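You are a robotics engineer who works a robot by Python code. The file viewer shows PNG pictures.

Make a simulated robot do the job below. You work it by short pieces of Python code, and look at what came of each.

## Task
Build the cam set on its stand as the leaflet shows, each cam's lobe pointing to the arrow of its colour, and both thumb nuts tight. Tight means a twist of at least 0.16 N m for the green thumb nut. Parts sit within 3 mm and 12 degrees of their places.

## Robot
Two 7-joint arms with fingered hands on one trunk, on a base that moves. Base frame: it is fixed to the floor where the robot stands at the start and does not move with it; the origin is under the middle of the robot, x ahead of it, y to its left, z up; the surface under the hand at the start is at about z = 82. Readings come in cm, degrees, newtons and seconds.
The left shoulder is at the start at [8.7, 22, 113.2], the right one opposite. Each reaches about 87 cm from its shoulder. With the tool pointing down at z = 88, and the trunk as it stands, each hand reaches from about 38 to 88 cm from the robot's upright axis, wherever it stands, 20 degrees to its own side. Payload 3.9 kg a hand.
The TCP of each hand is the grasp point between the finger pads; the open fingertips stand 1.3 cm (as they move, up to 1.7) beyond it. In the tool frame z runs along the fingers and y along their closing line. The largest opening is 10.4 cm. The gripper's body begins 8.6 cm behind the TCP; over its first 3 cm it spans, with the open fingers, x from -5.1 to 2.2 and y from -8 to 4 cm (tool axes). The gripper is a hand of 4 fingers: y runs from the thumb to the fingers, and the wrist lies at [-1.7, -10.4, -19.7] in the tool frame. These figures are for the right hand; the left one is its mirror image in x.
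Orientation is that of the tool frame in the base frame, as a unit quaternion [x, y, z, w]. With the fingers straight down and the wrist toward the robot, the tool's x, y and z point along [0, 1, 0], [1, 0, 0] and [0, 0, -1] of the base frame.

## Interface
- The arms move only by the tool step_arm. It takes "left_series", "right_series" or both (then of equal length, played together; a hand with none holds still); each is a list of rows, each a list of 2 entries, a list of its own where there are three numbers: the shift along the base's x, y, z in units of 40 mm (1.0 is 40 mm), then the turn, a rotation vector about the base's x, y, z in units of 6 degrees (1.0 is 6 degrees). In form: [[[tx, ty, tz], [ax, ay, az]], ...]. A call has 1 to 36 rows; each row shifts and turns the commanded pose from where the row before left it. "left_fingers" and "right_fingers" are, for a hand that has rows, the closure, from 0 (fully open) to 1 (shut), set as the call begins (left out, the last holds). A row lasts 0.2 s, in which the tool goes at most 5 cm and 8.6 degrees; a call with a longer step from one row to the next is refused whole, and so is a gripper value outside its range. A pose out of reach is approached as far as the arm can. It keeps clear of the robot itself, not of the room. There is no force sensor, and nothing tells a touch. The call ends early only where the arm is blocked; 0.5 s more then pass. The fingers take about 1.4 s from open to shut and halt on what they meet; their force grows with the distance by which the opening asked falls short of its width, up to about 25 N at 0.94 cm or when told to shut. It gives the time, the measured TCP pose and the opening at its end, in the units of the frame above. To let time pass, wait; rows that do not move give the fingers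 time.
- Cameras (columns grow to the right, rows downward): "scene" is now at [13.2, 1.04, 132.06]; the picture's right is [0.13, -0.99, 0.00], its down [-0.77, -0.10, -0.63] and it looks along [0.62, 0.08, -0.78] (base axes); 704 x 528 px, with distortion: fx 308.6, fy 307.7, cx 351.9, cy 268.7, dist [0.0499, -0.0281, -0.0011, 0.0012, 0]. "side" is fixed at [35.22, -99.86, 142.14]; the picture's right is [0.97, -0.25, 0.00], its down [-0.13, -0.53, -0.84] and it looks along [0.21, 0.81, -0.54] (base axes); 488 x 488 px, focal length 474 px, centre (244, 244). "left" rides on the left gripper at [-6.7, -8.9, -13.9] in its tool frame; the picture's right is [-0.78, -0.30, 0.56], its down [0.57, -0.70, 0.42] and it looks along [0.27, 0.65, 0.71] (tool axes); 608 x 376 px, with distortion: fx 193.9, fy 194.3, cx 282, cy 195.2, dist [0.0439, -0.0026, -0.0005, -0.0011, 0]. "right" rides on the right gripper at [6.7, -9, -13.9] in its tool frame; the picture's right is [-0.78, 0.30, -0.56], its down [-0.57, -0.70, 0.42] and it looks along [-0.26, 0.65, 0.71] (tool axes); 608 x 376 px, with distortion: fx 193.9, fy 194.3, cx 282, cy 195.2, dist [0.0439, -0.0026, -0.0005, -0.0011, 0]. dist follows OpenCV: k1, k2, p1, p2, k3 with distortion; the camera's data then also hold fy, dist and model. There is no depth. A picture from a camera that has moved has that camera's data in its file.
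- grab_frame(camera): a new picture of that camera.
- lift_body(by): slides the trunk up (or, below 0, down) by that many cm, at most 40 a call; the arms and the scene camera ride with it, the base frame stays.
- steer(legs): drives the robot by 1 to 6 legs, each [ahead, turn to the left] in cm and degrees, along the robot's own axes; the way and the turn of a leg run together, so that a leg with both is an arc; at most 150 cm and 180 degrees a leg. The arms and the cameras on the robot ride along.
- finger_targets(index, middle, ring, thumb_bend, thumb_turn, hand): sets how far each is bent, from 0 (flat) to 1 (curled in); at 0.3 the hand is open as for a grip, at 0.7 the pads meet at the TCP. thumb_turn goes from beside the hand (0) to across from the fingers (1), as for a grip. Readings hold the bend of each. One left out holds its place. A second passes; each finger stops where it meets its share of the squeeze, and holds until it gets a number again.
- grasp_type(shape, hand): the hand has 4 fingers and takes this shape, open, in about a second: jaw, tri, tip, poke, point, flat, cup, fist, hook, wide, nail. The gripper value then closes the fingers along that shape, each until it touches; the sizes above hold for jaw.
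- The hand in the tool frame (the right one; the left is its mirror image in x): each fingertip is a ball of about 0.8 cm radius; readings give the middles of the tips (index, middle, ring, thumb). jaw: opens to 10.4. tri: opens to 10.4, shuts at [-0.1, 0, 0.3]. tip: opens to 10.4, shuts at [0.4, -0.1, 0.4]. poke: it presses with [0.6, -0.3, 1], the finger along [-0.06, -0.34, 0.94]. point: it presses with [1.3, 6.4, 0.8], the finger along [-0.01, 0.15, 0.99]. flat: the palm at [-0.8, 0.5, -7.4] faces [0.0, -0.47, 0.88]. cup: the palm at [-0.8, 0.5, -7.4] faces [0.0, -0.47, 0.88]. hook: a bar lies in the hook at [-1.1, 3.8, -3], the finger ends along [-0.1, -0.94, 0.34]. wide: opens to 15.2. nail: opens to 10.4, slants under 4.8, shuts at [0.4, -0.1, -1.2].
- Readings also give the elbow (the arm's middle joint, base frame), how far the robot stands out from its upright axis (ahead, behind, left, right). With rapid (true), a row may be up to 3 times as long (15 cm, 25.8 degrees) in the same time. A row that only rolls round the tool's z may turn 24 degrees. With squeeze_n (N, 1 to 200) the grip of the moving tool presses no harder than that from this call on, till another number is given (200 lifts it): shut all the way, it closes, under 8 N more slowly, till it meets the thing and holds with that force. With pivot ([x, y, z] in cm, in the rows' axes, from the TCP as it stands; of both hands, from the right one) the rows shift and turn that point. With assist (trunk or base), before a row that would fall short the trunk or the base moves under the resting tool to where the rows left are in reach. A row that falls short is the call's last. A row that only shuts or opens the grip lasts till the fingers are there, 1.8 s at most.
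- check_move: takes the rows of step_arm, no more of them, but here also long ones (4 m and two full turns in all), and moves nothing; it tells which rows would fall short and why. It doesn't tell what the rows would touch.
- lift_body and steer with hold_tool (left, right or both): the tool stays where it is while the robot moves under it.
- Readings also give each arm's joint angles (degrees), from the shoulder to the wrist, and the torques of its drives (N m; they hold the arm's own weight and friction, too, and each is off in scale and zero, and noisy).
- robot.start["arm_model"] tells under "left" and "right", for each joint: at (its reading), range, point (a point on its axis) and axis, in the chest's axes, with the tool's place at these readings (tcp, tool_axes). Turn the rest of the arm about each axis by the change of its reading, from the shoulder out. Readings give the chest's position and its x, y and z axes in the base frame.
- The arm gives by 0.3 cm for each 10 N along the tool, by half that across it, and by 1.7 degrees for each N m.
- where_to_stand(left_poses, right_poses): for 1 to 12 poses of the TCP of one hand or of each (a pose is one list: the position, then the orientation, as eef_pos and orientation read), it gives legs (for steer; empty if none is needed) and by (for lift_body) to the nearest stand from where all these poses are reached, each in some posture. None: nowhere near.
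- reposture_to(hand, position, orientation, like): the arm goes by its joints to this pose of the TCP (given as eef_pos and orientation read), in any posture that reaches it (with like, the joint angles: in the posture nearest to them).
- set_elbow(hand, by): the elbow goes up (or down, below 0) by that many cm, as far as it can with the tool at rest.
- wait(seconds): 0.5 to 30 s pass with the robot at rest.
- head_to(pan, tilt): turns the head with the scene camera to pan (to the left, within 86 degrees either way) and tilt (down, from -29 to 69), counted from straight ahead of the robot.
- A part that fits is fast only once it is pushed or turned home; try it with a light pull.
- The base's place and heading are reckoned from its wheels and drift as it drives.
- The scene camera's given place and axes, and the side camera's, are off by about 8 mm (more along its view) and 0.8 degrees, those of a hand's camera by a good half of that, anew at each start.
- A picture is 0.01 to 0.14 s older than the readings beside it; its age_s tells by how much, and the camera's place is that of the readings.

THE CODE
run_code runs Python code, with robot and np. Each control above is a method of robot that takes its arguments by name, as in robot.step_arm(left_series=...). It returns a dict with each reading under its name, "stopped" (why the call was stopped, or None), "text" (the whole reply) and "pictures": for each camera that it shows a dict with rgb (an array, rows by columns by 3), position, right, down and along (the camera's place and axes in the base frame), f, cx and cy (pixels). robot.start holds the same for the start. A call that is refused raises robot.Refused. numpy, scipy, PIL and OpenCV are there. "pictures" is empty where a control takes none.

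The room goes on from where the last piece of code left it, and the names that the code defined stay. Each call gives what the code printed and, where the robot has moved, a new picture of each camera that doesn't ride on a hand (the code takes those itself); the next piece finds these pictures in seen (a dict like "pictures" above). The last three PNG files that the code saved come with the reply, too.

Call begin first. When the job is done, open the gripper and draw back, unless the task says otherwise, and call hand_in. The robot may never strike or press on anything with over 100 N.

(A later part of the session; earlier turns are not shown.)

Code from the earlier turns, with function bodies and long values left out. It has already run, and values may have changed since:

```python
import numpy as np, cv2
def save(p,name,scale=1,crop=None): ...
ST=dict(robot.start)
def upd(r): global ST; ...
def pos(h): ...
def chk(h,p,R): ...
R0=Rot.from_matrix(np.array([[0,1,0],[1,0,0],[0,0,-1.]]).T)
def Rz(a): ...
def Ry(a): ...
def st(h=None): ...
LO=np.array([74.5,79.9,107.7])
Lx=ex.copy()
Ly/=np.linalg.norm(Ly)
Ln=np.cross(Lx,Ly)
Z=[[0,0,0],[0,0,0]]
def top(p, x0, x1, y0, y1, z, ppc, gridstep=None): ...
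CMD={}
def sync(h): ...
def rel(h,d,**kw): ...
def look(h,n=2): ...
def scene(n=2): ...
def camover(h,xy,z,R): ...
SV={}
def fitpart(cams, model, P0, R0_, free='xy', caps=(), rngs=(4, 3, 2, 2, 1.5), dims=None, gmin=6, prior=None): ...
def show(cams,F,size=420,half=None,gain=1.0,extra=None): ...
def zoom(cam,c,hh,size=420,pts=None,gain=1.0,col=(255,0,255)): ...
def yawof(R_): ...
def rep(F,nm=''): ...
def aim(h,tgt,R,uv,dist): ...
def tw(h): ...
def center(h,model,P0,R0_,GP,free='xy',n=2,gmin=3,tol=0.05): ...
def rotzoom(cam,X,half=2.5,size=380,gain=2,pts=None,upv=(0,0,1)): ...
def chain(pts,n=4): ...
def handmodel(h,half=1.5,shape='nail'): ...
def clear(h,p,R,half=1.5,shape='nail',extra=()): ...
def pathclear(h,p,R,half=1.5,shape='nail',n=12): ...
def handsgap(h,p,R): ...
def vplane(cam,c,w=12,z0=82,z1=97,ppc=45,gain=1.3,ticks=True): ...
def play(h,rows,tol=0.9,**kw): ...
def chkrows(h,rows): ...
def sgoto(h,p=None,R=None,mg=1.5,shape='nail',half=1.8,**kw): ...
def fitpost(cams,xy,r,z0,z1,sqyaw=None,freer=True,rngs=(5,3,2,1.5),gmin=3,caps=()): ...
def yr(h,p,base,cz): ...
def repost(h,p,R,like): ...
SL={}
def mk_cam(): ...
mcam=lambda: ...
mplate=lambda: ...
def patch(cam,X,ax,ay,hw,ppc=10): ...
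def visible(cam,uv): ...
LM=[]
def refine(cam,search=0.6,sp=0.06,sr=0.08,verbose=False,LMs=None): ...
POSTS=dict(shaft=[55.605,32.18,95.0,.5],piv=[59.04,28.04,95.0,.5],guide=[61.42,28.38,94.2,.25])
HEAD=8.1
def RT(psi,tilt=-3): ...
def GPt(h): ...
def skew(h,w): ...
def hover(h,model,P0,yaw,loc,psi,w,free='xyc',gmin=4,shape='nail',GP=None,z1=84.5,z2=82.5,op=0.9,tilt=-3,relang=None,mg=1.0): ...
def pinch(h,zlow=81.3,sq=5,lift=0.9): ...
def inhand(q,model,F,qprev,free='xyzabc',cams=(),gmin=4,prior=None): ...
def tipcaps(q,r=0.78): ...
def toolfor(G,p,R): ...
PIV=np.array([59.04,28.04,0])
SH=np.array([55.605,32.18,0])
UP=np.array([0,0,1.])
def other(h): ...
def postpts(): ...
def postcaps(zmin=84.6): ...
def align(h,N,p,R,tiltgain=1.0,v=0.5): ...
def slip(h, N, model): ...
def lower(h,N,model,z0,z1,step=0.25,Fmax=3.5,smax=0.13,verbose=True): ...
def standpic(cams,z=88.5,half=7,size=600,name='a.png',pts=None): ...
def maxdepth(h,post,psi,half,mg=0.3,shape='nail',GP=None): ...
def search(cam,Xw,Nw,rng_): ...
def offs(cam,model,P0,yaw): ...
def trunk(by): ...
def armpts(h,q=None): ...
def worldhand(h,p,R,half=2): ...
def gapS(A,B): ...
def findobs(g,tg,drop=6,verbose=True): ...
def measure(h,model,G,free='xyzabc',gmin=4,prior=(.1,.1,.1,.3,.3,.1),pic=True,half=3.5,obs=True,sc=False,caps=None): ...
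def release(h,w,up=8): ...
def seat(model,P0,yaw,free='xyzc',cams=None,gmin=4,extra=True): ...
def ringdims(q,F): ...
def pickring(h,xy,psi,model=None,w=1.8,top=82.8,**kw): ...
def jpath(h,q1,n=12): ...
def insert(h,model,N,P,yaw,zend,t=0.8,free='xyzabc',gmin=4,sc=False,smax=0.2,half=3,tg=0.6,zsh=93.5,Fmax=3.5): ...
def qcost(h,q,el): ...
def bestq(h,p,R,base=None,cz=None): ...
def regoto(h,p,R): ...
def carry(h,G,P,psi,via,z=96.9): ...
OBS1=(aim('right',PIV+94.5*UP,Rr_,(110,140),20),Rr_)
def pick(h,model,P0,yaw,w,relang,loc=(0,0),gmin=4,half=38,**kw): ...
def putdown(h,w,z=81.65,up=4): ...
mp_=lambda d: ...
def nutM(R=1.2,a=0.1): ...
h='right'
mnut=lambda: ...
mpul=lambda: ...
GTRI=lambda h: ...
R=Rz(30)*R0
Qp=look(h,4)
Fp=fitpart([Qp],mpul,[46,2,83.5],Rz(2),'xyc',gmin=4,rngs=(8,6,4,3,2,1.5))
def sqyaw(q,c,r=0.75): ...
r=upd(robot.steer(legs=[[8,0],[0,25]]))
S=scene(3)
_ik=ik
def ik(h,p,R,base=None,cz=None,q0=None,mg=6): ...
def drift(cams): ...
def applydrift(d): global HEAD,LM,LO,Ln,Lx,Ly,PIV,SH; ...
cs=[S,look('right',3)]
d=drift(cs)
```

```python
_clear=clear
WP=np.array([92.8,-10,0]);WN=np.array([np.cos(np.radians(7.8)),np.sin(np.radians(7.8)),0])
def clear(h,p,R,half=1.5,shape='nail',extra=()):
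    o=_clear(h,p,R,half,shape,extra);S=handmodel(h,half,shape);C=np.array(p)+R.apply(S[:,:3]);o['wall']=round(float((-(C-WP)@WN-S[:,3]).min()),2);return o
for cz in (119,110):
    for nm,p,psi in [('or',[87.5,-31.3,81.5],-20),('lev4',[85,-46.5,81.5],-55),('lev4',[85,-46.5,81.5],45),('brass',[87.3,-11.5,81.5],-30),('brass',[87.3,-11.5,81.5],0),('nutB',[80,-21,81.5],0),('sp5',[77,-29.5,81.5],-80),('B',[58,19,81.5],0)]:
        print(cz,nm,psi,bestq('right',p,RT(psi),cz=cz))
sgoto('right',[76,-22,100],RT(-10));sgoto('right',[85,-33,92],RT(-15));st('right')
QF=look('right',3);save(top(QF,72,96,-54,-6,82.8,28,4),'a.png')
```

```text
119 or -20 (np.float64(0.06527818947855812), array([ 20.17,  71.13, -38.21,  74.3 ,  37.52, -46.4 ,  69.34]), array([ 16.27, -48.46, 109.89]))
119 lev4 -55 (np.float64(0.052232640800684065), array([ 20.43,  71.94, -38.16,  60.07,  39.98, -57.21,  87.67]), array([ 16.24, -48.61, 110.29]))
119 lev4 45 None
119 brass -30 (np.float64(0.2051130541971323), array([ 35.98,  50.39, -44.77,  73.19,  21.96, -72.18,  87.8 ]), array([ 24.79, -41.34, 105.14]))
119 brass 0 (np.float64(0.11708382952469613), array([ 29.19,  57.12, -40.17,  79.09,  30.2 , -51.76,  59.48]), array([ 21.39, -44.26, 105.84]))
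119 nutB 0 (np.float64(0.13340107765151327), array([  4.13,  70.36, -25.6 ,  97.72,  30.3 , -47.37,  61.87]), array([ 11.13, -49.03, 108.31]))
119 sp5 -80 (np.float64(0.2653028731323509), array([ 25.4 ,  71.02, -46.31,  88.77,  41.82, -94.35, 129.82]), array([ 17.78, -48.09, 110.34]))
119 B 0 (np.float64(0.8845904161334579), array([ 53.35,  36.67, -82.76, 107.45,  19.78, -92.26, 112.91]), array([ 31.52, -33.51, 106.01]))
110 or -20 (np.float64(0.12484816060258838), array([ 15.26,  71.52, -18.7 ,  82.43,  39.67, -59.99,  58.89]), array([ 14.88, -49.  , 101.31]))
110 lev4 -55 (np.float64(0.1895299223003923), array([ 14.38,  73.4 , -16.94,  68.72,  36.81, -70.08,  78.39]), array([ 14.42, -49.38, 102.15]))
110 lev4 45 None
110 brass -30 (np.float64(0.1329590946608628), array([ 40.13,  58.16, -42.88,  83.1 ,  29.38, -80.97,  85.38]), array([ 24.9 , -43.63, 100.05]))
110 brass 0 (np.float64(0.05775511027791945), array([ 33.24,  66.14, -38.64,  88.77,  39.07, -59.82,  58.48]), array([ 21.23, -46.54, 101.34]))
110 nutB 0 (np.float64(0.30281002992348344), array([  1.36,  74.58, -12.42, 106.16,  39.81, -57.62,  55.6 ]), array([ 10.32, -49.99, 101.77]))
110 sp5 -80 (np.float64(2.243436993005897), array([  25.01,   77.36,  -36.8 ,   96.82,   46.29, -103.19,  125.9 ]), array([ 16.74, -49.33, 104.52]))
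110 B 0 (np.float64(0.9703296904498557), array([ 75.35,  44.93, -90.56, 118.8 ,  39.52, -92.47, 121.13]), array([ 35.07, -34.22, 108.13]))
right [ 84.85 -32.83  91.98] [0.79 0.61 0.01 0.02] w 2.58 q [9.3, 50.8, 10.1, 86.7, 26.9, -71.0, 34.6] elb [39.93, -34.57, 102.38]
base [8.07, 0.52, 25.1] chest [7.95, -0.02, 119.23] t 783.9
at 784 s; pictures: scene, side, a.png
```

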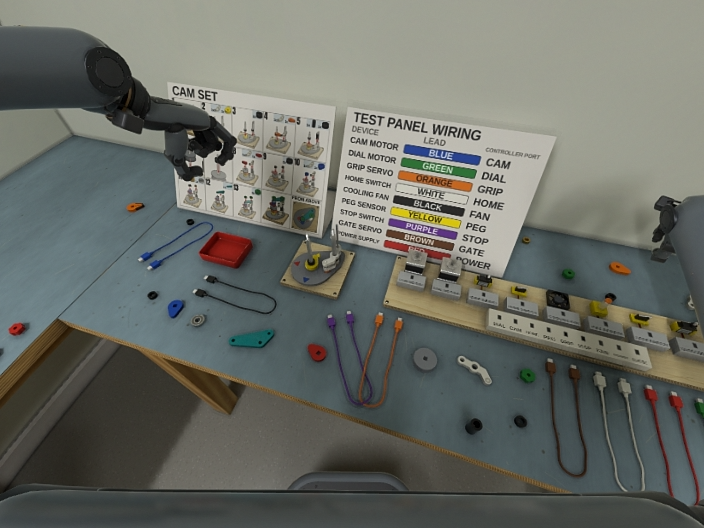

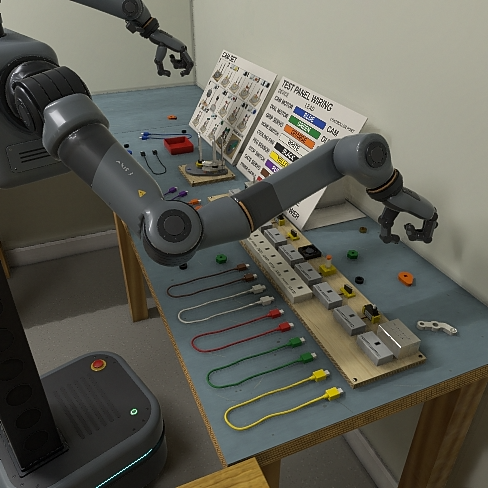

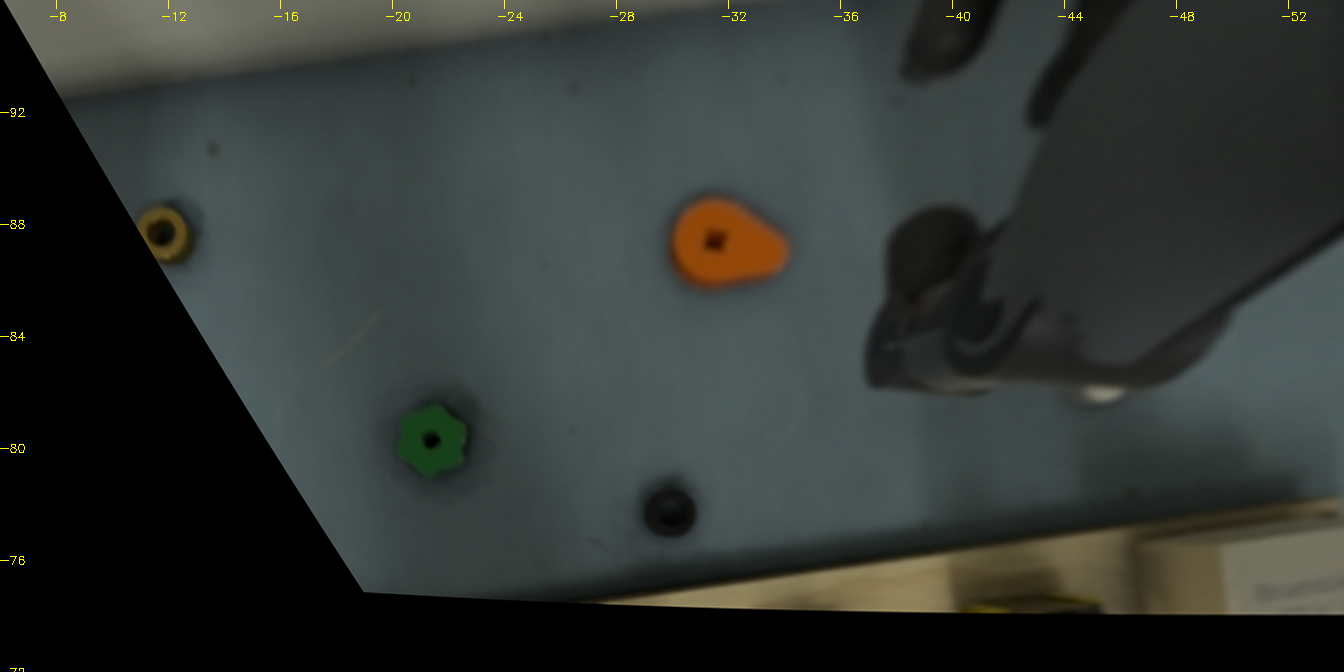

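```python
h='right'
G,q2=pick(h,mcam,[87.4,-31.55,82.8],-100,2.9,80,mg=0.8);st(h)
```

```text
hover p [ 87.42 -31.46  82.8 ] yaw -102.5 up [0. 0.] dims [] n 162 inl 0.83 med 0.23
psi -33.0
centred [ 0.04 -0.01 -0.  ] p [ 87.48 -31.54  82.8 ] yaw -102.1 up [0. 0.] dims [] n 177 inl 0.77 med 0.29
touch [ 1.2 -0.9  3.5] z 81.66
tip gap 3.92 3.92
 p [ 87.41 -31.68  83.09] yaw -97.2 up [0.05 0.02] dims [] n 121 inl 0.87 med 0.13
[ 0.19 -0.12 -0.94] [[0.91, 1.71, -1.19], [-0.04, -2.09, -1.26]]
right [ 87.46 -31.93  82.2 ] [0.88 0.48 0.01 0.02] w 2.44 q [17.6, 42.8, -0.4, 68.0, 9.4, -65.1, 56.1] elb [42.01, -29.72, 100.27]
base [8.07, 0.52, 25.1] chest [8.05, 0.1, 119.22] t 794.0
at 794 s; pictures: scene, side, a.png
```

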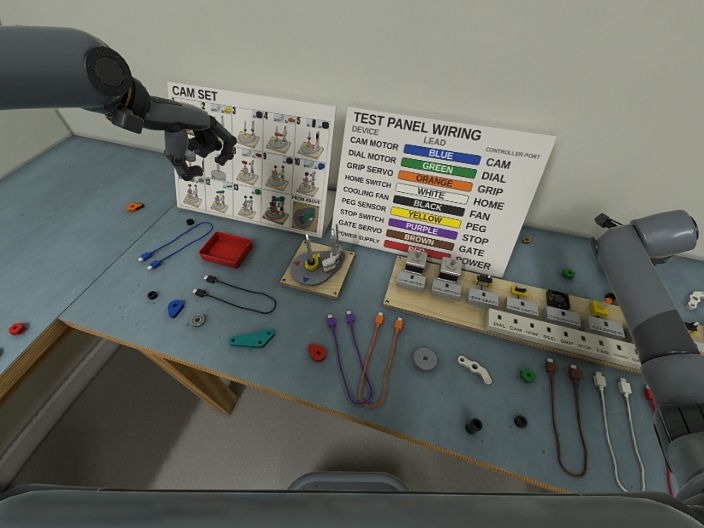

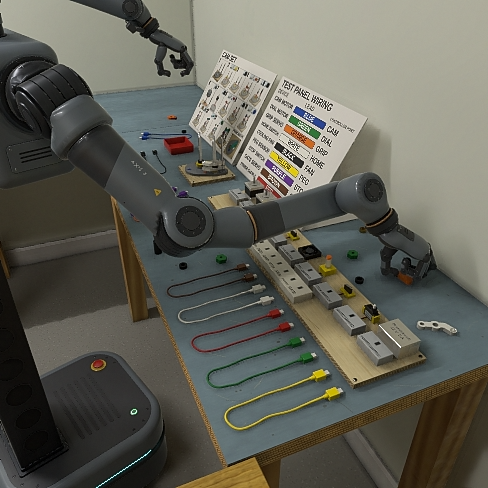

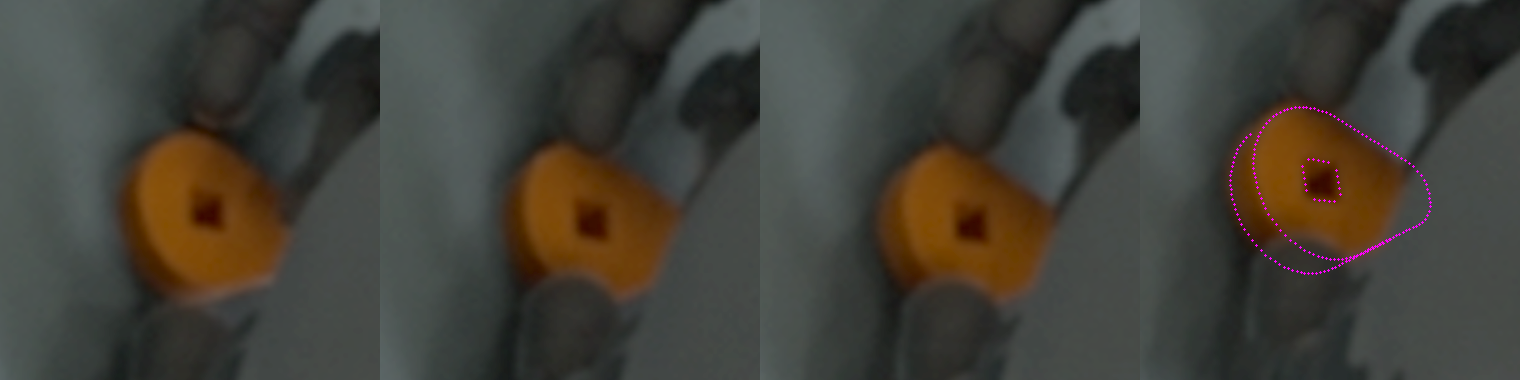

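```python
rel(h,[-1,0,4],v=1);sgoto(h,[82,-30,90.5],RT(-25),v=1.5)
sgoto(h,[66,-16,90.5],RT(10),v=1.5,w=5);print(tw(h),ST['right_joint angles'],ST['right_elbow'])
sgoto(h,[59,8,89],RT(15),v=1.5,w=5);print(tw(h),ST['right_joint angles'],ST['right_elbow'])
sgoto(h,[57.5,18.5,85],RT(5),v=1.2,w=5);st(h)
putdown(h,2.9)
q=look(h);Fo=fitpart([q],mcam,[57.4,18.9,82.8],Rz(-60),'xyc',caps=tipcaps(q),gmin=4,rngs=(8,6,4,3,2,1.5));rep(Fo);save(show([q],Fo,400,gain=1.5)[0],'a.png')
```

```text
3.92 [-17.7, 41.7, 5.6, 133.6, 22.3, -75.6, 34.8] [26.91, -37.13, 98.44]
3.92 [8.1, 28.1, -35.7, 127.6, -4.6, -92.0, 54.1] [35.0, -25.25, 93.73]
right [57.35 18.46 85.11] [0.68 0.74 0.02 0.02] w 2.43 q [19.1, 12.7, -47.1, 106.1, -15.7, -95.9, 69.5] elb [36.22, -15.4, 92.73]
base [8.07, 0.52, 25.1] chest [8.05, 0.13, 119.18] t 806.5
put [0.6 0.1 0.5] 3.92
 p [57.23 18.78 82.8 ] yaw -62.2 up [0. 0.] dims [] n 162 inl 0.83 med 0.18
at 812 s; pictures: scene, side, a.png
```

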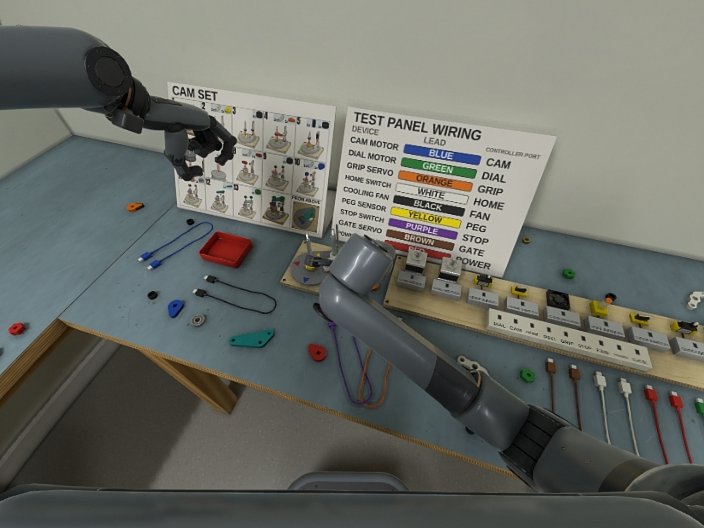

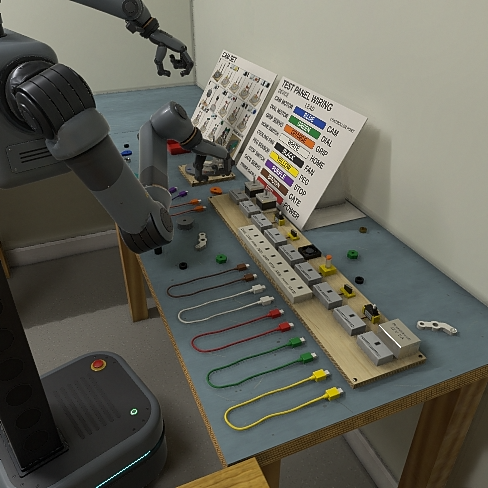

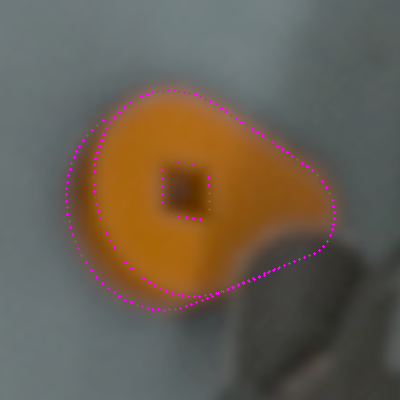

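```python
def elbowup(h,zmin=101,zt=107):
    e=ST[h+'_elbow']
    if e[2]<zmin and e[0]>22:
        upd(robot.set_elbow(hand=h,by=zt-e[2]));d=pos(h)-CMD[h][0];print('elbow',h,e,'->',ST[h+'_elbow'],d)
        if np.linalg.norm(d)>0.4: sync(h)
elbowup('right')
sgoto('right',[57,12,95],Rz(10)*R0);sgoto('right',[62,-6,102],Rz(20)*Ry(-20)*R0);elbowup('right');st('right')
upd(robot.head_to(pan=-20,tilt=58));S=scene(2);save(top(S,30,66,-24,40,82.8,20,4),'a.png')
```

```text
elbow right [36.35, -15.27, 92.79] -> [51.62, -18.61, 107.49] [ 0.03 -0.05 -0.05]
Traceback (most recent call last):
  File "code114", line 8, in <module>
    sgoto('right',[57,12,95],Rz(10)*R0);sgoto('right',[62,-6,102],Rz(20)*Ry(-20)*R0);elbowup('right');st('right')
                                        ~~~~~^^^^^^^^^^^^^^^^^^^^^^^^^^^^^^^^^^^^^^^
  File "code50", line 10, in sgoto
    if not t.startswith('every'): raise RuntimeError(t)
                                  ^^^^^^^^^^^^^^^^^^^^^
RuntimeError: right hand would fall short: row 6, 7 (row 6: the arm would meet the robot's body; short by 1.3 cm and 1.0 degrees; another posture of the arm reaches the last pose; with assist the robot looks for a place from which the rows are in reach)
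at 814 s; pictures: scene, side
```

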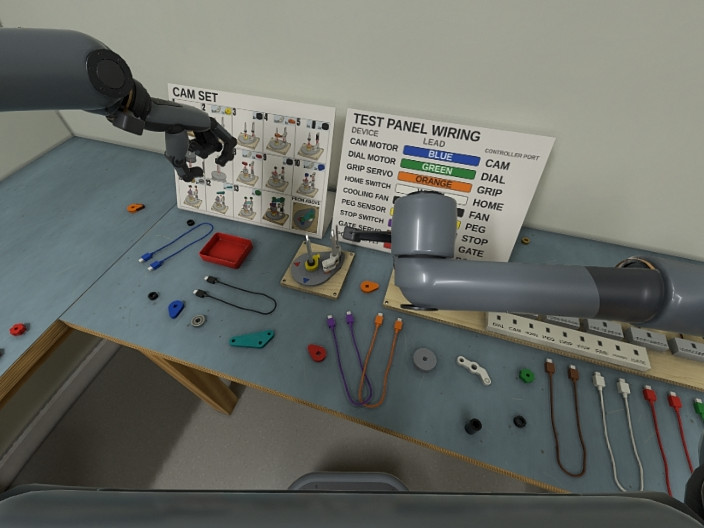

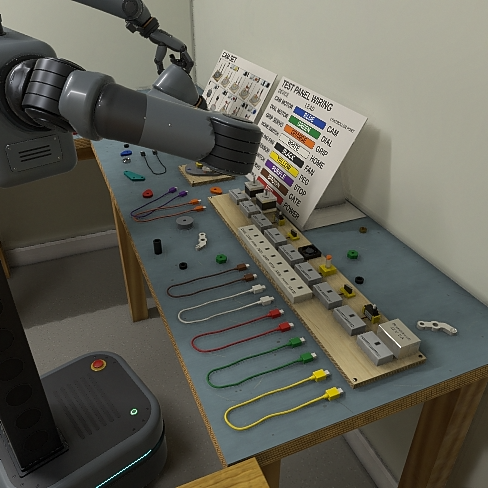

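```python
st('right')
Rr_=Rz(50)*Ry(-35)*R0
for d in (21,25): 
    pr=aim('right',SH+95*UP,Rr_,(120,150),d);print(pr,clear('right',pr,Rr_),bestq('right',pr,Rr_),chk('right',pr,Rr_)[:80])
OBS2=(aim('right',SH+95*UP,Rr_,(120,150),22),Rr_)
PARK_R=(np.array([70,-12,104.]),Rz(40)*Ry(-25)*R0);print(clear('right',*PARK_R),bestq('right',*PARK_R),chk('right',*PARK_R)[:200])
print(bestq('left',[57,19,81.5],RT(20)),bestq('left',[55.6,32,92],RT(10)))
```

```text
right [56.91 12.   95.08] [0.64 0.77 0.   0.  ] w 3.86 q [53.9, 58.7, -68.1, 134.9, 33.3, -95.1, 99.4] elb [51.5, -26.4, 113.08]
base [8.07, 0.52, 25.1] chest [7.96, -0.11, 119.54] t 814.4
[65.64 21.11 97.64] {'leaf': 9.93, 'shaft': 13.49, 'piv': 8.55, 'guide': 8.2, 'low': 96.03, 'wall': 19.24} (np.float64(0.518666440836319), array([ 19.94,  37.44, -38.83, 116.79,  -0.01, -42.36,  44.17]), array([ 19.33, -37.64,  97.92])) every row is in reach
right fingertips at the last pose, as now bent (base frame
[64.68 17.62 99.32] {'leaf': 12.11, 'shaft': 16.02, 'piv': 11.32, 'guide': 11.45, 'low': 97.72, 'wall': 20.67} (np.float64(0.6918865691329951), array([ 15.07,  41.75, -34.43, 124.37,   3.83, -43.82,  41.61]), array([ 16.91, -39.82,  98.42])) every row is in reach
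right fingertips at the last pose, as now bent (base frame
{'leaf': 14.13, 'shaft': 44.8, 'piv': 39.95, 'guide': 40.11, 'low': 103.17, 'wall': 19.17} (np.float64(3.2472502403546004), array([-19.85,  56.87,  23.35, 134.17,  59.83, -49.87,   8.75]), array([  1.55, -47.03, 105.18])) every row is in reach
right fingertips at the last pose, as now bent (base frame): [[70.9, -10.1, 106.1], [69.1, -14.3, 108.0], [69.8, -16.2, 108.6], [67.7, -14.0, 104.0]]
(np.float64(0.6631561905663605), array([ 33.64,  24.17, -65.09, 102.91,   2.46, -78.35,  71.9 ]), array([25.25, 29.94, 97.7 ])) (np.float64(0.16993732391319363), array([ 31.41,  43.08, -43.92, 118.64,  25.39, -75.36,  47.57]), array([ 23.91,  38.96, 102.14]))
at 814 s; pictures: scene, side
```

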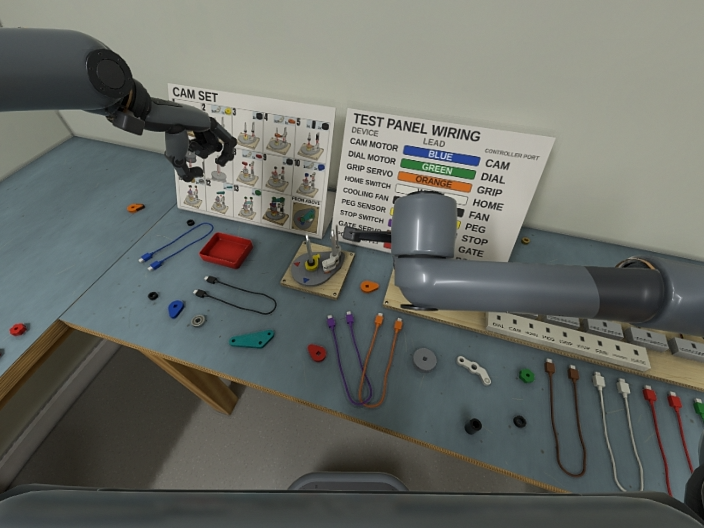

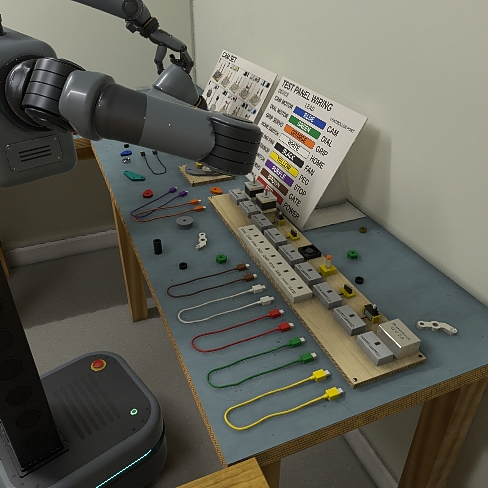

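```python
PARK_R=(np.array([72,-3,103.]),Rz(45)*Ry(-25)*R0)
sgoto('right',[63,10,100],Rz(30)*Ry(-15)*R0);sgoto('right',*PARK_R);st('right')
h='left';sgoto(h,[50,44,112],RT(0));regoto(h,[52,36,110],RT(10))
sgoto(h,[56,19,100],RT(20));sgoto(h,[57,18.5,88],RT(23));st(h)
G,q2=pick(h,mcam,Fo['p'],-62.2,2.9,75);st(h)
```

```text
right [ 72.05  -3.03 103.02] [0.38 0.9  0.2  0.08] w 3.86 q [23.9, 109.0, -47.8, 121.1, -8.9, -5.0, 106.8] elb [38.73, -41.1, 127.71]
base [8.07, 0.52, 25.1] chest [8.09, 0.05, 119.43] t 817.5
best (np.float64(0.9491735229237402), array([ 44.64,  55.18, -25.95, 128.43,  53.24, -91.8 ,  46.1 ]), array([ 26.91,  42.56, 110.47]))
left [ 51.98  35.95 109.92] [0.64 0.77 0.02 0.02] w 2.87 q [48.6, 63.6, -31.6, 129.5, 58.0, -85.1, 50.1] elb [12.52, 51.53, 114.57]
base [8.07, 0.52, 25.1] chest [7.94, 0.08, 119.14] t 821.9
left [56.94 18.49 88.05] [0.55 0.83 0.02 0.01] w 2.87 q [50.8, 31.9, -72.8, 112.2, 17.2, -86.3, 85.3] elb [22.98, 41.85, 104.81]
base [8.07, 0.52, 25.1] chest [8.11, 0.06, 119.34] t 825.3
hover p [57.23 18.63 82.8 ] yaw -61.1 up [0. 0.] dims [] n 176 inl 0.78 med 0.17
psi 24.4
centred [-0.04  0.01 -0.  ] p [57.31 18.58 82.8 ] yaw -61.7 up [0. 0.] dims [] n 161 inl 0.92 med 0.17
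touch [0.2 0.5 4.6] z 81.6
tip gap 4.03 4.18
 p [57.37 18.96 83.18] yaw -59.0 up [ 0.05 -0.05] dims [] n 140 inl 0.94 med 0.14
[-0.11 -0.08 -0.89] [[-0.91, 1.75, -1.08], [-0.01, -2.32, -1.38]]
left [57.41 19.13 82.27] [0.54 0.84 0.02 0.01] w 2.33 q [47.7, 30.2, -76.7, 104.9, 12.4, -80.2, 88.0] elb [22.05, 41.08, 102.93]
base [8.07, 0.52, 25.1] chest [8.0, 0.03, 119.29] t 834.6
at 835 s; pictures: scene, side, a.png
```

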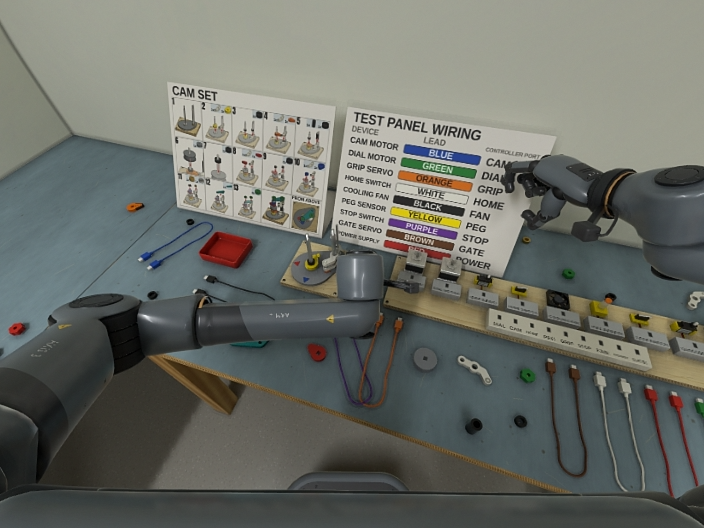

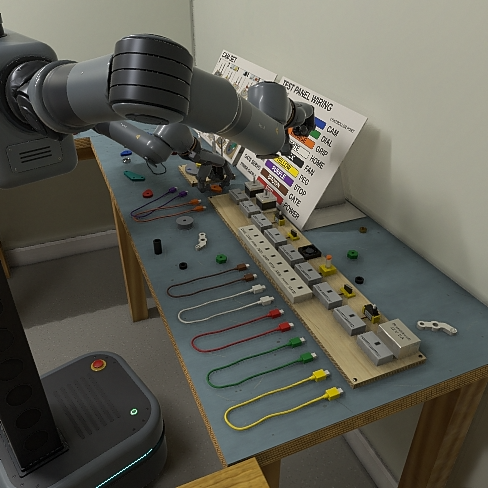

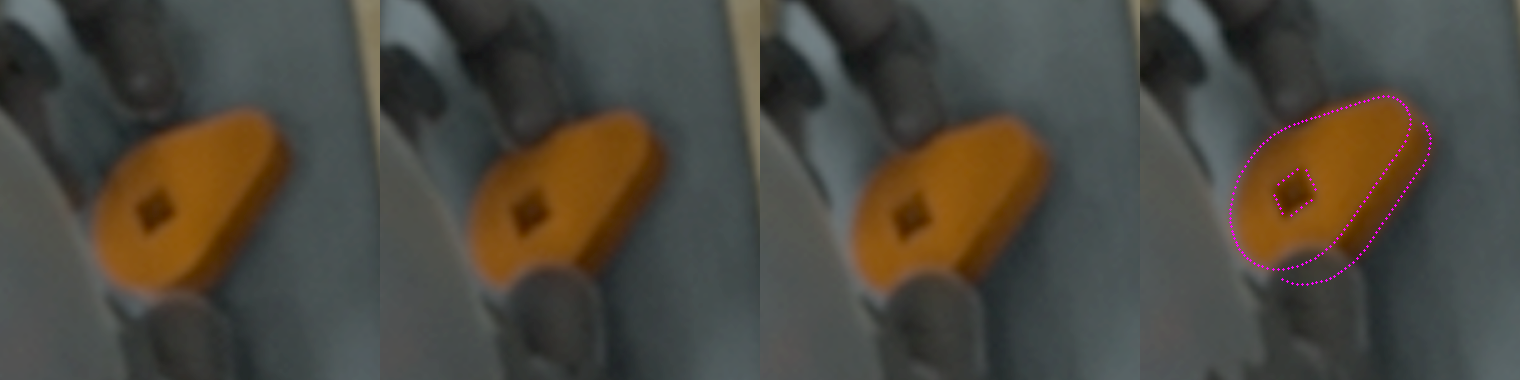

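```python
import inspect
print({k:(v if k not in('model','pts') and not hasattr(v,'shape') or (hasattr(v,'shape') and np.size(v)<10) else '...') for k,v in G.items() if k not in ('m','model')}.keys())
```

```text
dict_keys(['p', 'R', 'dims', 'M', 't', 'both', 'n', 'inl', 'rms', 'tpos', 'tR'])
at 835 s; pictures: none, as the robot has not moved
```

```python
print(POSTS,SH,PIV,HEAD); st()
```

```text
{'shaft': [55.678489096110496, 32.03561977592933, 95.0, 0.5], 'piv': [59.09998651650534, 27.884453626251453, 95.0, 0.5], 'guide': [61.4810813033262, 28.216699944778163, 94.2, 0.25]} [55.68 32.04  0.  ] [59.1  27.88  0.  ] 7.913382068093739
left [57.41 19.13 82.27] [0.54 0.84 0.02 0.01] w 2.33 q [47.7, 30.2, -76.7, 104.9, 12.4, -80.2, 88.0] elb [22.05, 41.08, 102.93]
right [ 72.03  -3.   103.07] [0.37 0.9  0.2  0.08] w 3.86 q [24.8, 109.1, -48.5, 121.0, -8.3, -4.4, 106.1] elb [38.36, -40.87, 127.98]
base [8.07, 0.52, 25.1] chest [8.0, 0.03, 119.29] t 834.6
at 835 s; pictures: none, as the robot has not moved
```

```python
G['tpos']=G['tpos']+np.array([-.04,-.05,-.13])
print(yawof(G['R']),G['tpos'])
pt,Rt=toolfor(G,SH+96.9*UP,Rz(HEAD-90));print(pt,yawof(Rt*R0.inv()),Rt.as_matrix().round(2))
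rel('left',[0,0,3],v=0.8);rel('left',[0,0,13.5],v=1.5);st()
q=look('left');save(zoom(q,(284,226),60,500,gain=1.5),'a.png');print(tw('left'))
```

```text
-59.00886732513605 [-0.15 -0.13 -1.02]
[55.88 32.12 95.88] 1.3908554833912417 [[-0.02  1.    0.07]
 [ 1.    0.02 -0.07]
 [-0.07  0.07 -0.99]]
left [57.29 19.   98.67] [0.54 0.84 0.02 0.01] w 2.33 q [57.6, 32.2, -62.2, 117.8, 27.9, -97.8, 81.6] elb [25.24, 42.42, 107.95]
right [ 72.03  -3.   103.07] [0.37 0.9  0.2  0.08] w 3.86 q [24.5, 108.9, -48.3, 120.9, -8.9, -4.4, 106.5] elb [38.4, -40.98, 127.73]
base [8.07, 0.52, 25.1] chest [8.06, 0.03, 119.24] t 837.9
4.18
at 838 s; pictures: scene, side, a.png
```

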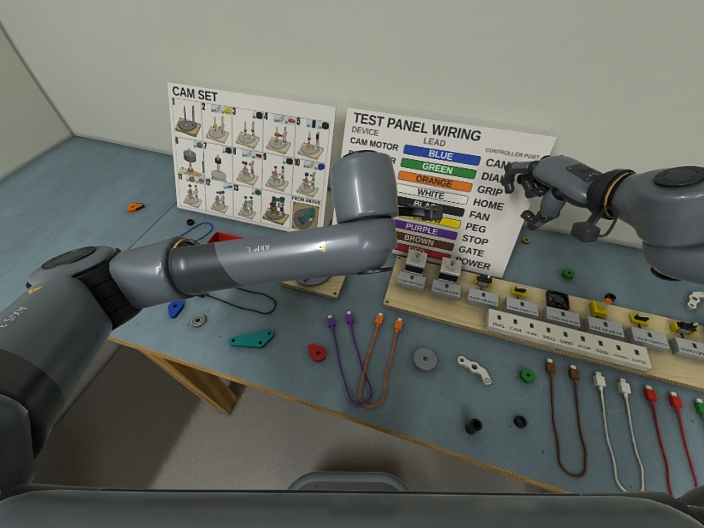

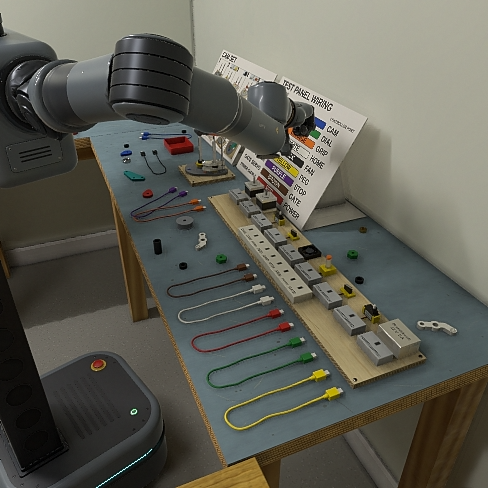

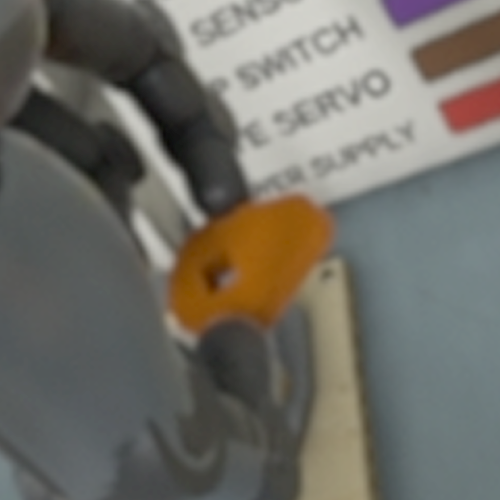

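```python
carry('left',G,SH,Rz(HEAD-90),via=[([56,27,99],5)])
print(clear('right',*OBS2),handsgap('right',*OBS2))
print(bestq('right',*OBS2)); print(ik('right',*OBS2,q0=ST['right_joint angles']))
o=findobs('right',SH+95.5*UP); print(o and (o[0],ik('right',*o,q0=ST['right_joint angles'])))
```

```text
[43.1, 58.5, -49.9, 122.0, 44.4, -62.6, 48.2] [12.83, 50.26, 110.2] 4.18
{'leaf': 10.47, 'shaft': 14.08, 'piv': 9.17, 'guide': 8.98, 'low': 96.45, 'wall': 19.6} 8.377142094928217
(np.float64(0.4685667233235049), array([ 18.94,  38.86, -37.77, 119.06,   1.17, -43.03,  43.65]), array([ 18.82, -38.33,  97.92]))
(array([ 39.67,  61.37, -62.44, 118.03, -10.29, -37.91,  82.4 ]), np.float64(0.0017732328745292188), array([ 23.76, -44.49, 109.4 ]))
[(60, -35, 18, np.float64(1.0), 48, np.float64(5.7)), (60, -35, 21, np.float64(1.0), 48, np.float64(7.2)), (50, -35, 18, np.float64(1.0), 42, np.float64(6.1))]
(array([67.65, 25.72, 96.87]), (array([ 46.6 ,  53.83, -65.32, 104.01,  -4.11, -23.57,  75.43]), np.float64(0.025400835170797203), array([ 27.36, -41.3 , 108.96])))
at 842 s; pictures: scene, side
```

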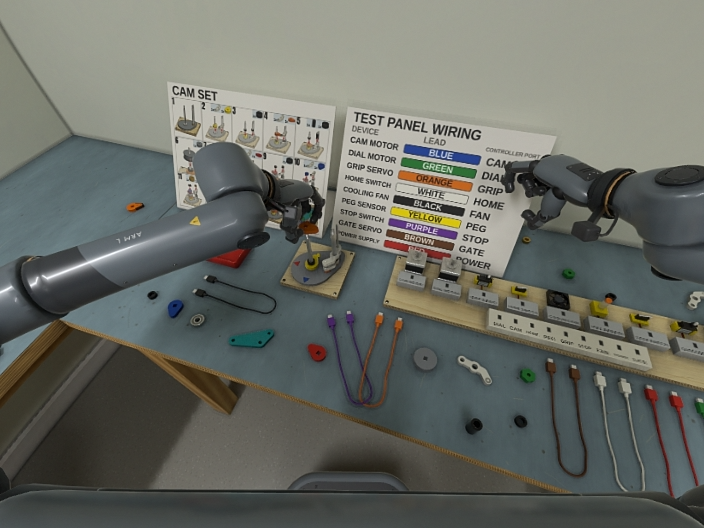

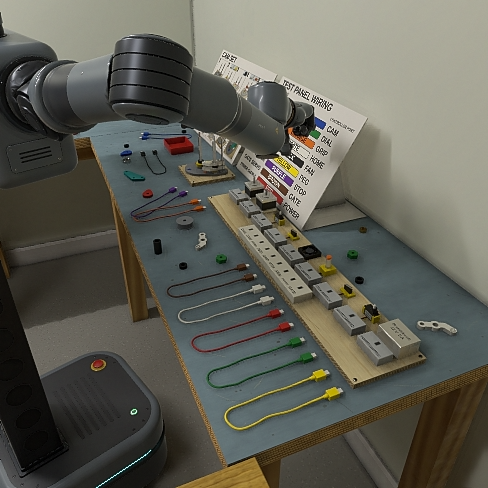

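```python
upd(robot.set_elbow(hand='right',by=-16));sync('right');st()
sgoto('right',OBS2[0]+[0,-6,3],OBS2[1],v=2);sgoto('right',*OBS2,v=2);st()
N=measure('left',mcam,G)
```

```text
left [55.94 32.1  95.97] [0.7  0.71 0.   0.05] w 2.33 q [43.0, 58.4, -50.1, 121.9, 44.0, -62.5, 48.2] elb [12.83, 50.26, 110.2]
right [ 72.01  -2.99 103.06] [0.37 0.9  0.2  0.08] w 3.84 q [-6.0, 74.5, 0.8, 128.9, 51.9, -36.9, 26.1] elb [36.63, -42.11, 111.71]
base [8.07, 0.52, 25.1] chest [7.94, 0.13, 119.34] t 844.1
left [55.92 32.08 96.01] [0.7  0.71 0.   0.05] w 2.33 q [43.0, 58.4, -50.1, 121.9, 44.1, -62.5, 48.2] elb [12.83, 50.26, 110.2]
right [65.35 20.21 97.98] [0.33 0.9  0.28 0.1 ] w 3.84 q [16.4, 34.5, -34.7, 119.5, 2.3, -44.3, 37.6] elb [39.66, -25.89, 96.51]
base [8.07, 0.52, 25.1] chest [7.92, 0.1, 119.34] t 848.1
lm[68, 33] p [55.64 31.96 96.96] yaw -86.2 up [-0.01  0.06] dims [] n 240 inl 0.88 med 0.19
   tpos [-0.19 -0.2  -1.05] cmd err [ 0.01 -0.03  0.02] gap 4.18
at 848 s; pictures: scene, side, a.png
```

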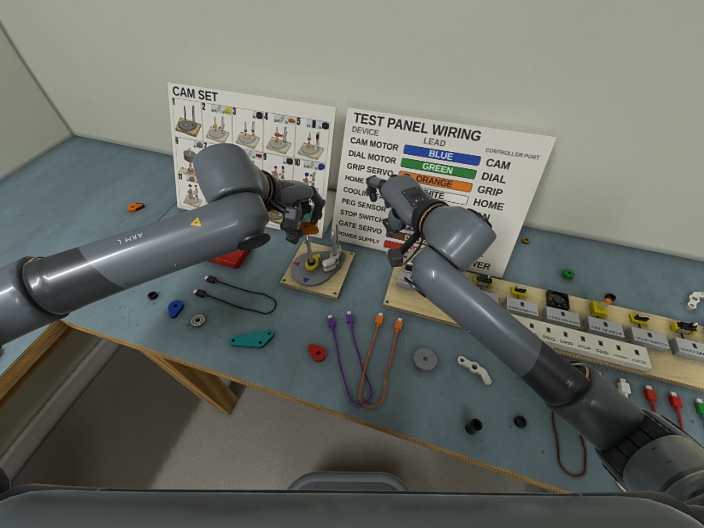

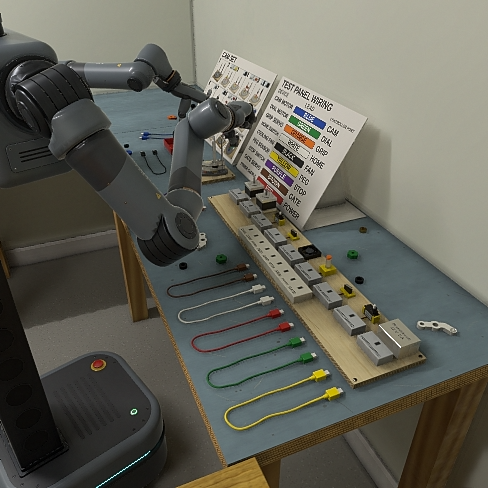

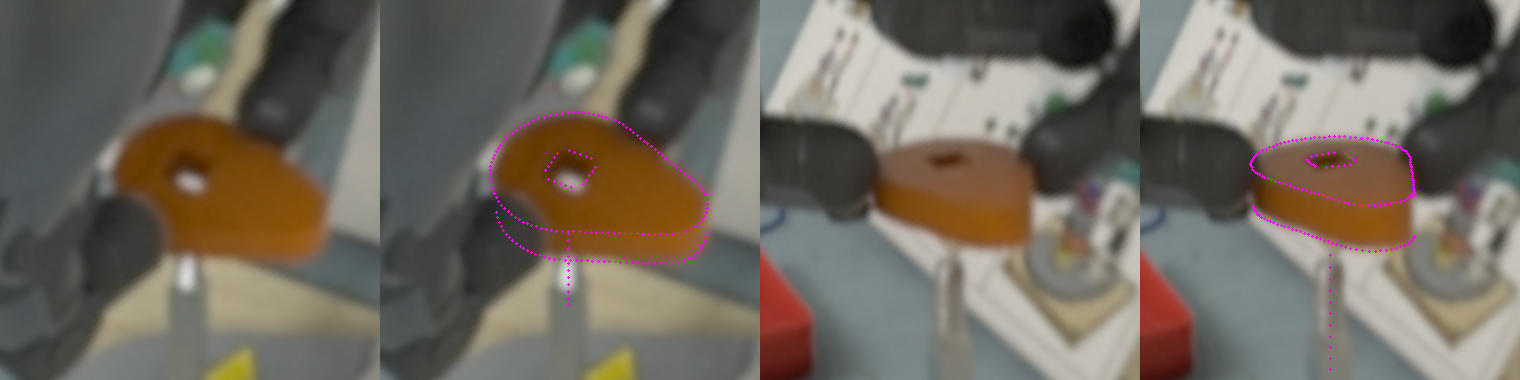

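```python
elbowup('right',zt=104)
N=measure('left',mcam,N,pic=False)
ok,N=insert('left',mcam,N,SH,HEAD-90,89.6)
```

```text
elbow right [39.66, -25.89, 96.51] -> [45.43, -29.2, 103.33] [ 0.11 -0.12 -0.14]
lm[70, 33] p [55.68 31.99 96.93] yaw -86.1 up [-0.01  0.06] dims [] n 241 inl 0.87 med 0.18
   tpos [-0.18 -0.19 -1.04] cmd err [ 0.03 -0.01  0.  ] gap 4.18
lm[64, 34] p [55.65 31.93 96.19] yaw -80.4 up [-0.02  0.03] dims [] n 236 inl 0.89 med 0.18
   tpos [-0.23 -0.21 -1.02] cmd err [ 0.02 -0.07  0.05] gap 4.14
lm[64, 28] p [55.67 32.1  94.38] yaw -83.0 up [-0.01  0.01] dims [] n 207 inl 0.87 med 0.11
   tpos [-0.22 -0.21 -1.04] cmd err [ 0.01 -0.    0.01] gap 4.11
lm[49, 31] p [55.66 32.04 89.51] yaw -82.6 up [0.01 0.01] dims [] n 210 inl 0.91 med 0.11
   tpos [-0.21 -0.2  -1.02] cmd err [-0.02 -0.04 -0.05] gap 4.11
ok True z 89.6
at 862 s; pictures: scene, side, a.png
```

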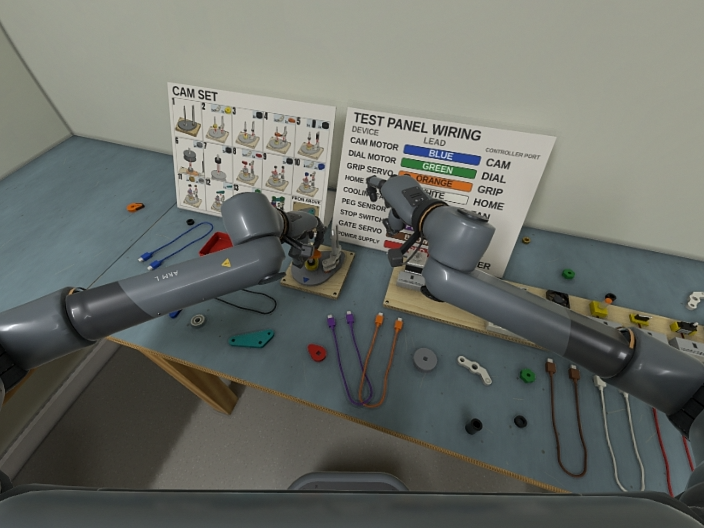

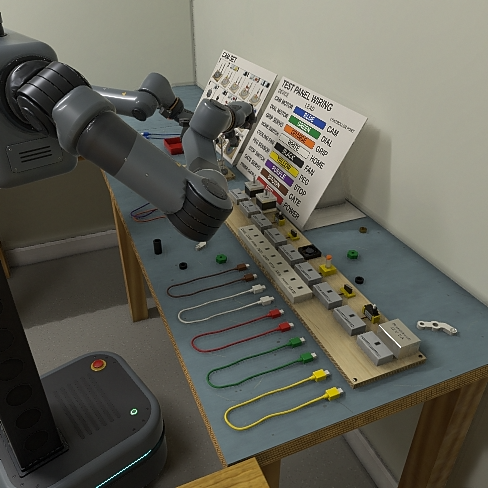

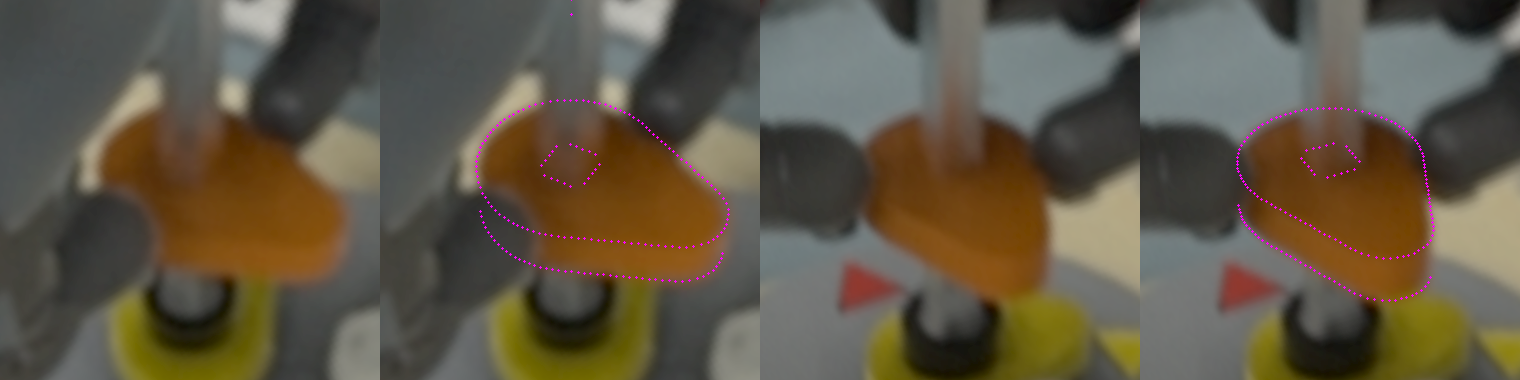

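```python
release('left',2.9,9)
F=seat(mcam,SH+87*UP,HEAD-90)
```

```text
open 5.39
seat p [55.66 32.07 87.  ] yaw -81.5 up [0. 0.] dims [] n 455 inl 0.75 med 0.25
at 866 s; pictures: scene, side, a.png
```

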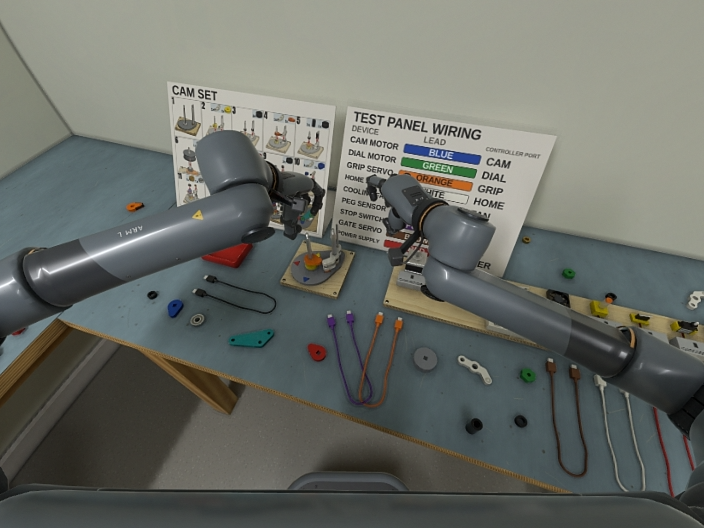

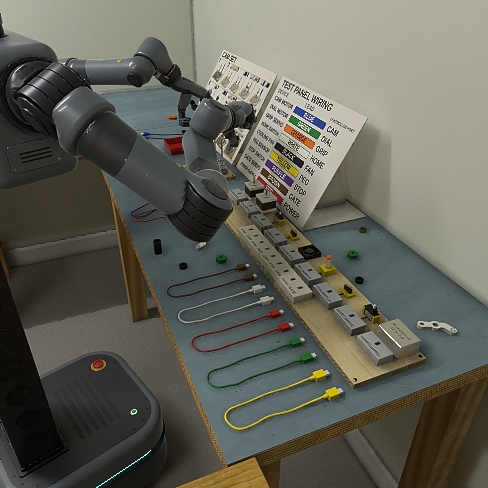

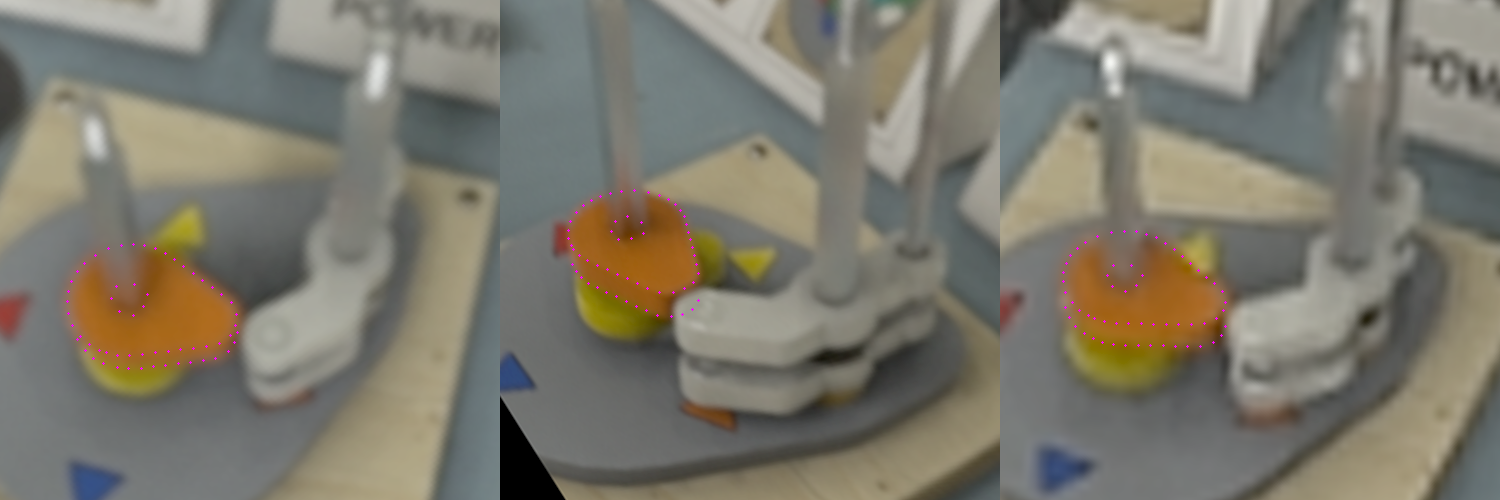

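```python
for nm,h,p,R in [('piv','left',PIV+95*UP,RT(-69)),('obs1','right',*OBS1)]+[('long%d'%ps,'left',np.array([38.5,-8,83]),RT(ps)) for ps in(-70,-45,-20,0)]+[('sp4 %d'%ps,'left',np.array([42.9,-15.6,81.4]),RT(ps)) for ps in(-70,-45,-20,0)]:
    print(nm,bestq(h,p,R))
```

```text
piv (np.float64(0.06527154657834788), array([ 46.73,  28.47, -27.88,  90.33,  80.36, -87.87, -45.32]), array([ 31.13,  31.45, 104.21]))
obs1 (np.float64(1.4859898320020286), array([ 20.78,  38.67, -55.5 , 124.61, -32.15, -86.46,  79.12]), array([ 19.15, -37.71,  97.55]))
long-70 (np.float64(0.7176195200894394), array([ 39.05,  16.83, -82.55, 119.31,  34.28, -60.81,   9.07]), array([26.78, 25.73, 97.55]))
long-45 (np.float64(1.1939478304779092), array([ 38.39,  15.67, -90.13, 120.17,  10.66, -67.33,  42.71]), array([26.16, 25.28, 96.97]))
long-20 (np.float64(1.5394086140964047), array([ 40.68,   9.69, -96.44, 117.13,  -1.  , -83.09,  71.78]), array([26.5 , 22.15, 97.03]))
long0 (np.float64(1.7112302986793575), array([  73.38,    0.61, -107.44,  116.41,   21.13,  -92.19,  117.53]), array([ 34.48,  13.91, 109.23]))
sp4 -70 (np.float64(0.7347670222768632), array([ 42.2 ,   0.22, -82.52,  99.33,  35.71, -57.84,   7.7 ]), array([26.65, 17.17, 97.7 ]))
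sp4 -45 (np.float64(1.1609019262402134), array([ 43.17,  -0.3 , -90.19, 100.54,  14.1 , -63.22,  44.45]), array([26.64, 16.87, 97.76]))
sp4 -20 (np.float64(2.003203519897591), array([ 56.31,  -5.46, -99.4 ,  98.36,  11.09, -76.27,  83.24]), array([ 29.69,  13.11, 102.09]))
sp4 0 (np.float64(3.668621550790078), array([  57.92,  -12.81, -101.01,   92.89,   13.75,  -89.99,  101.45]), array([ 28.4 ,   9.63, 102.71]))
at 866 s; pictures: none, as the robot has not moved
```

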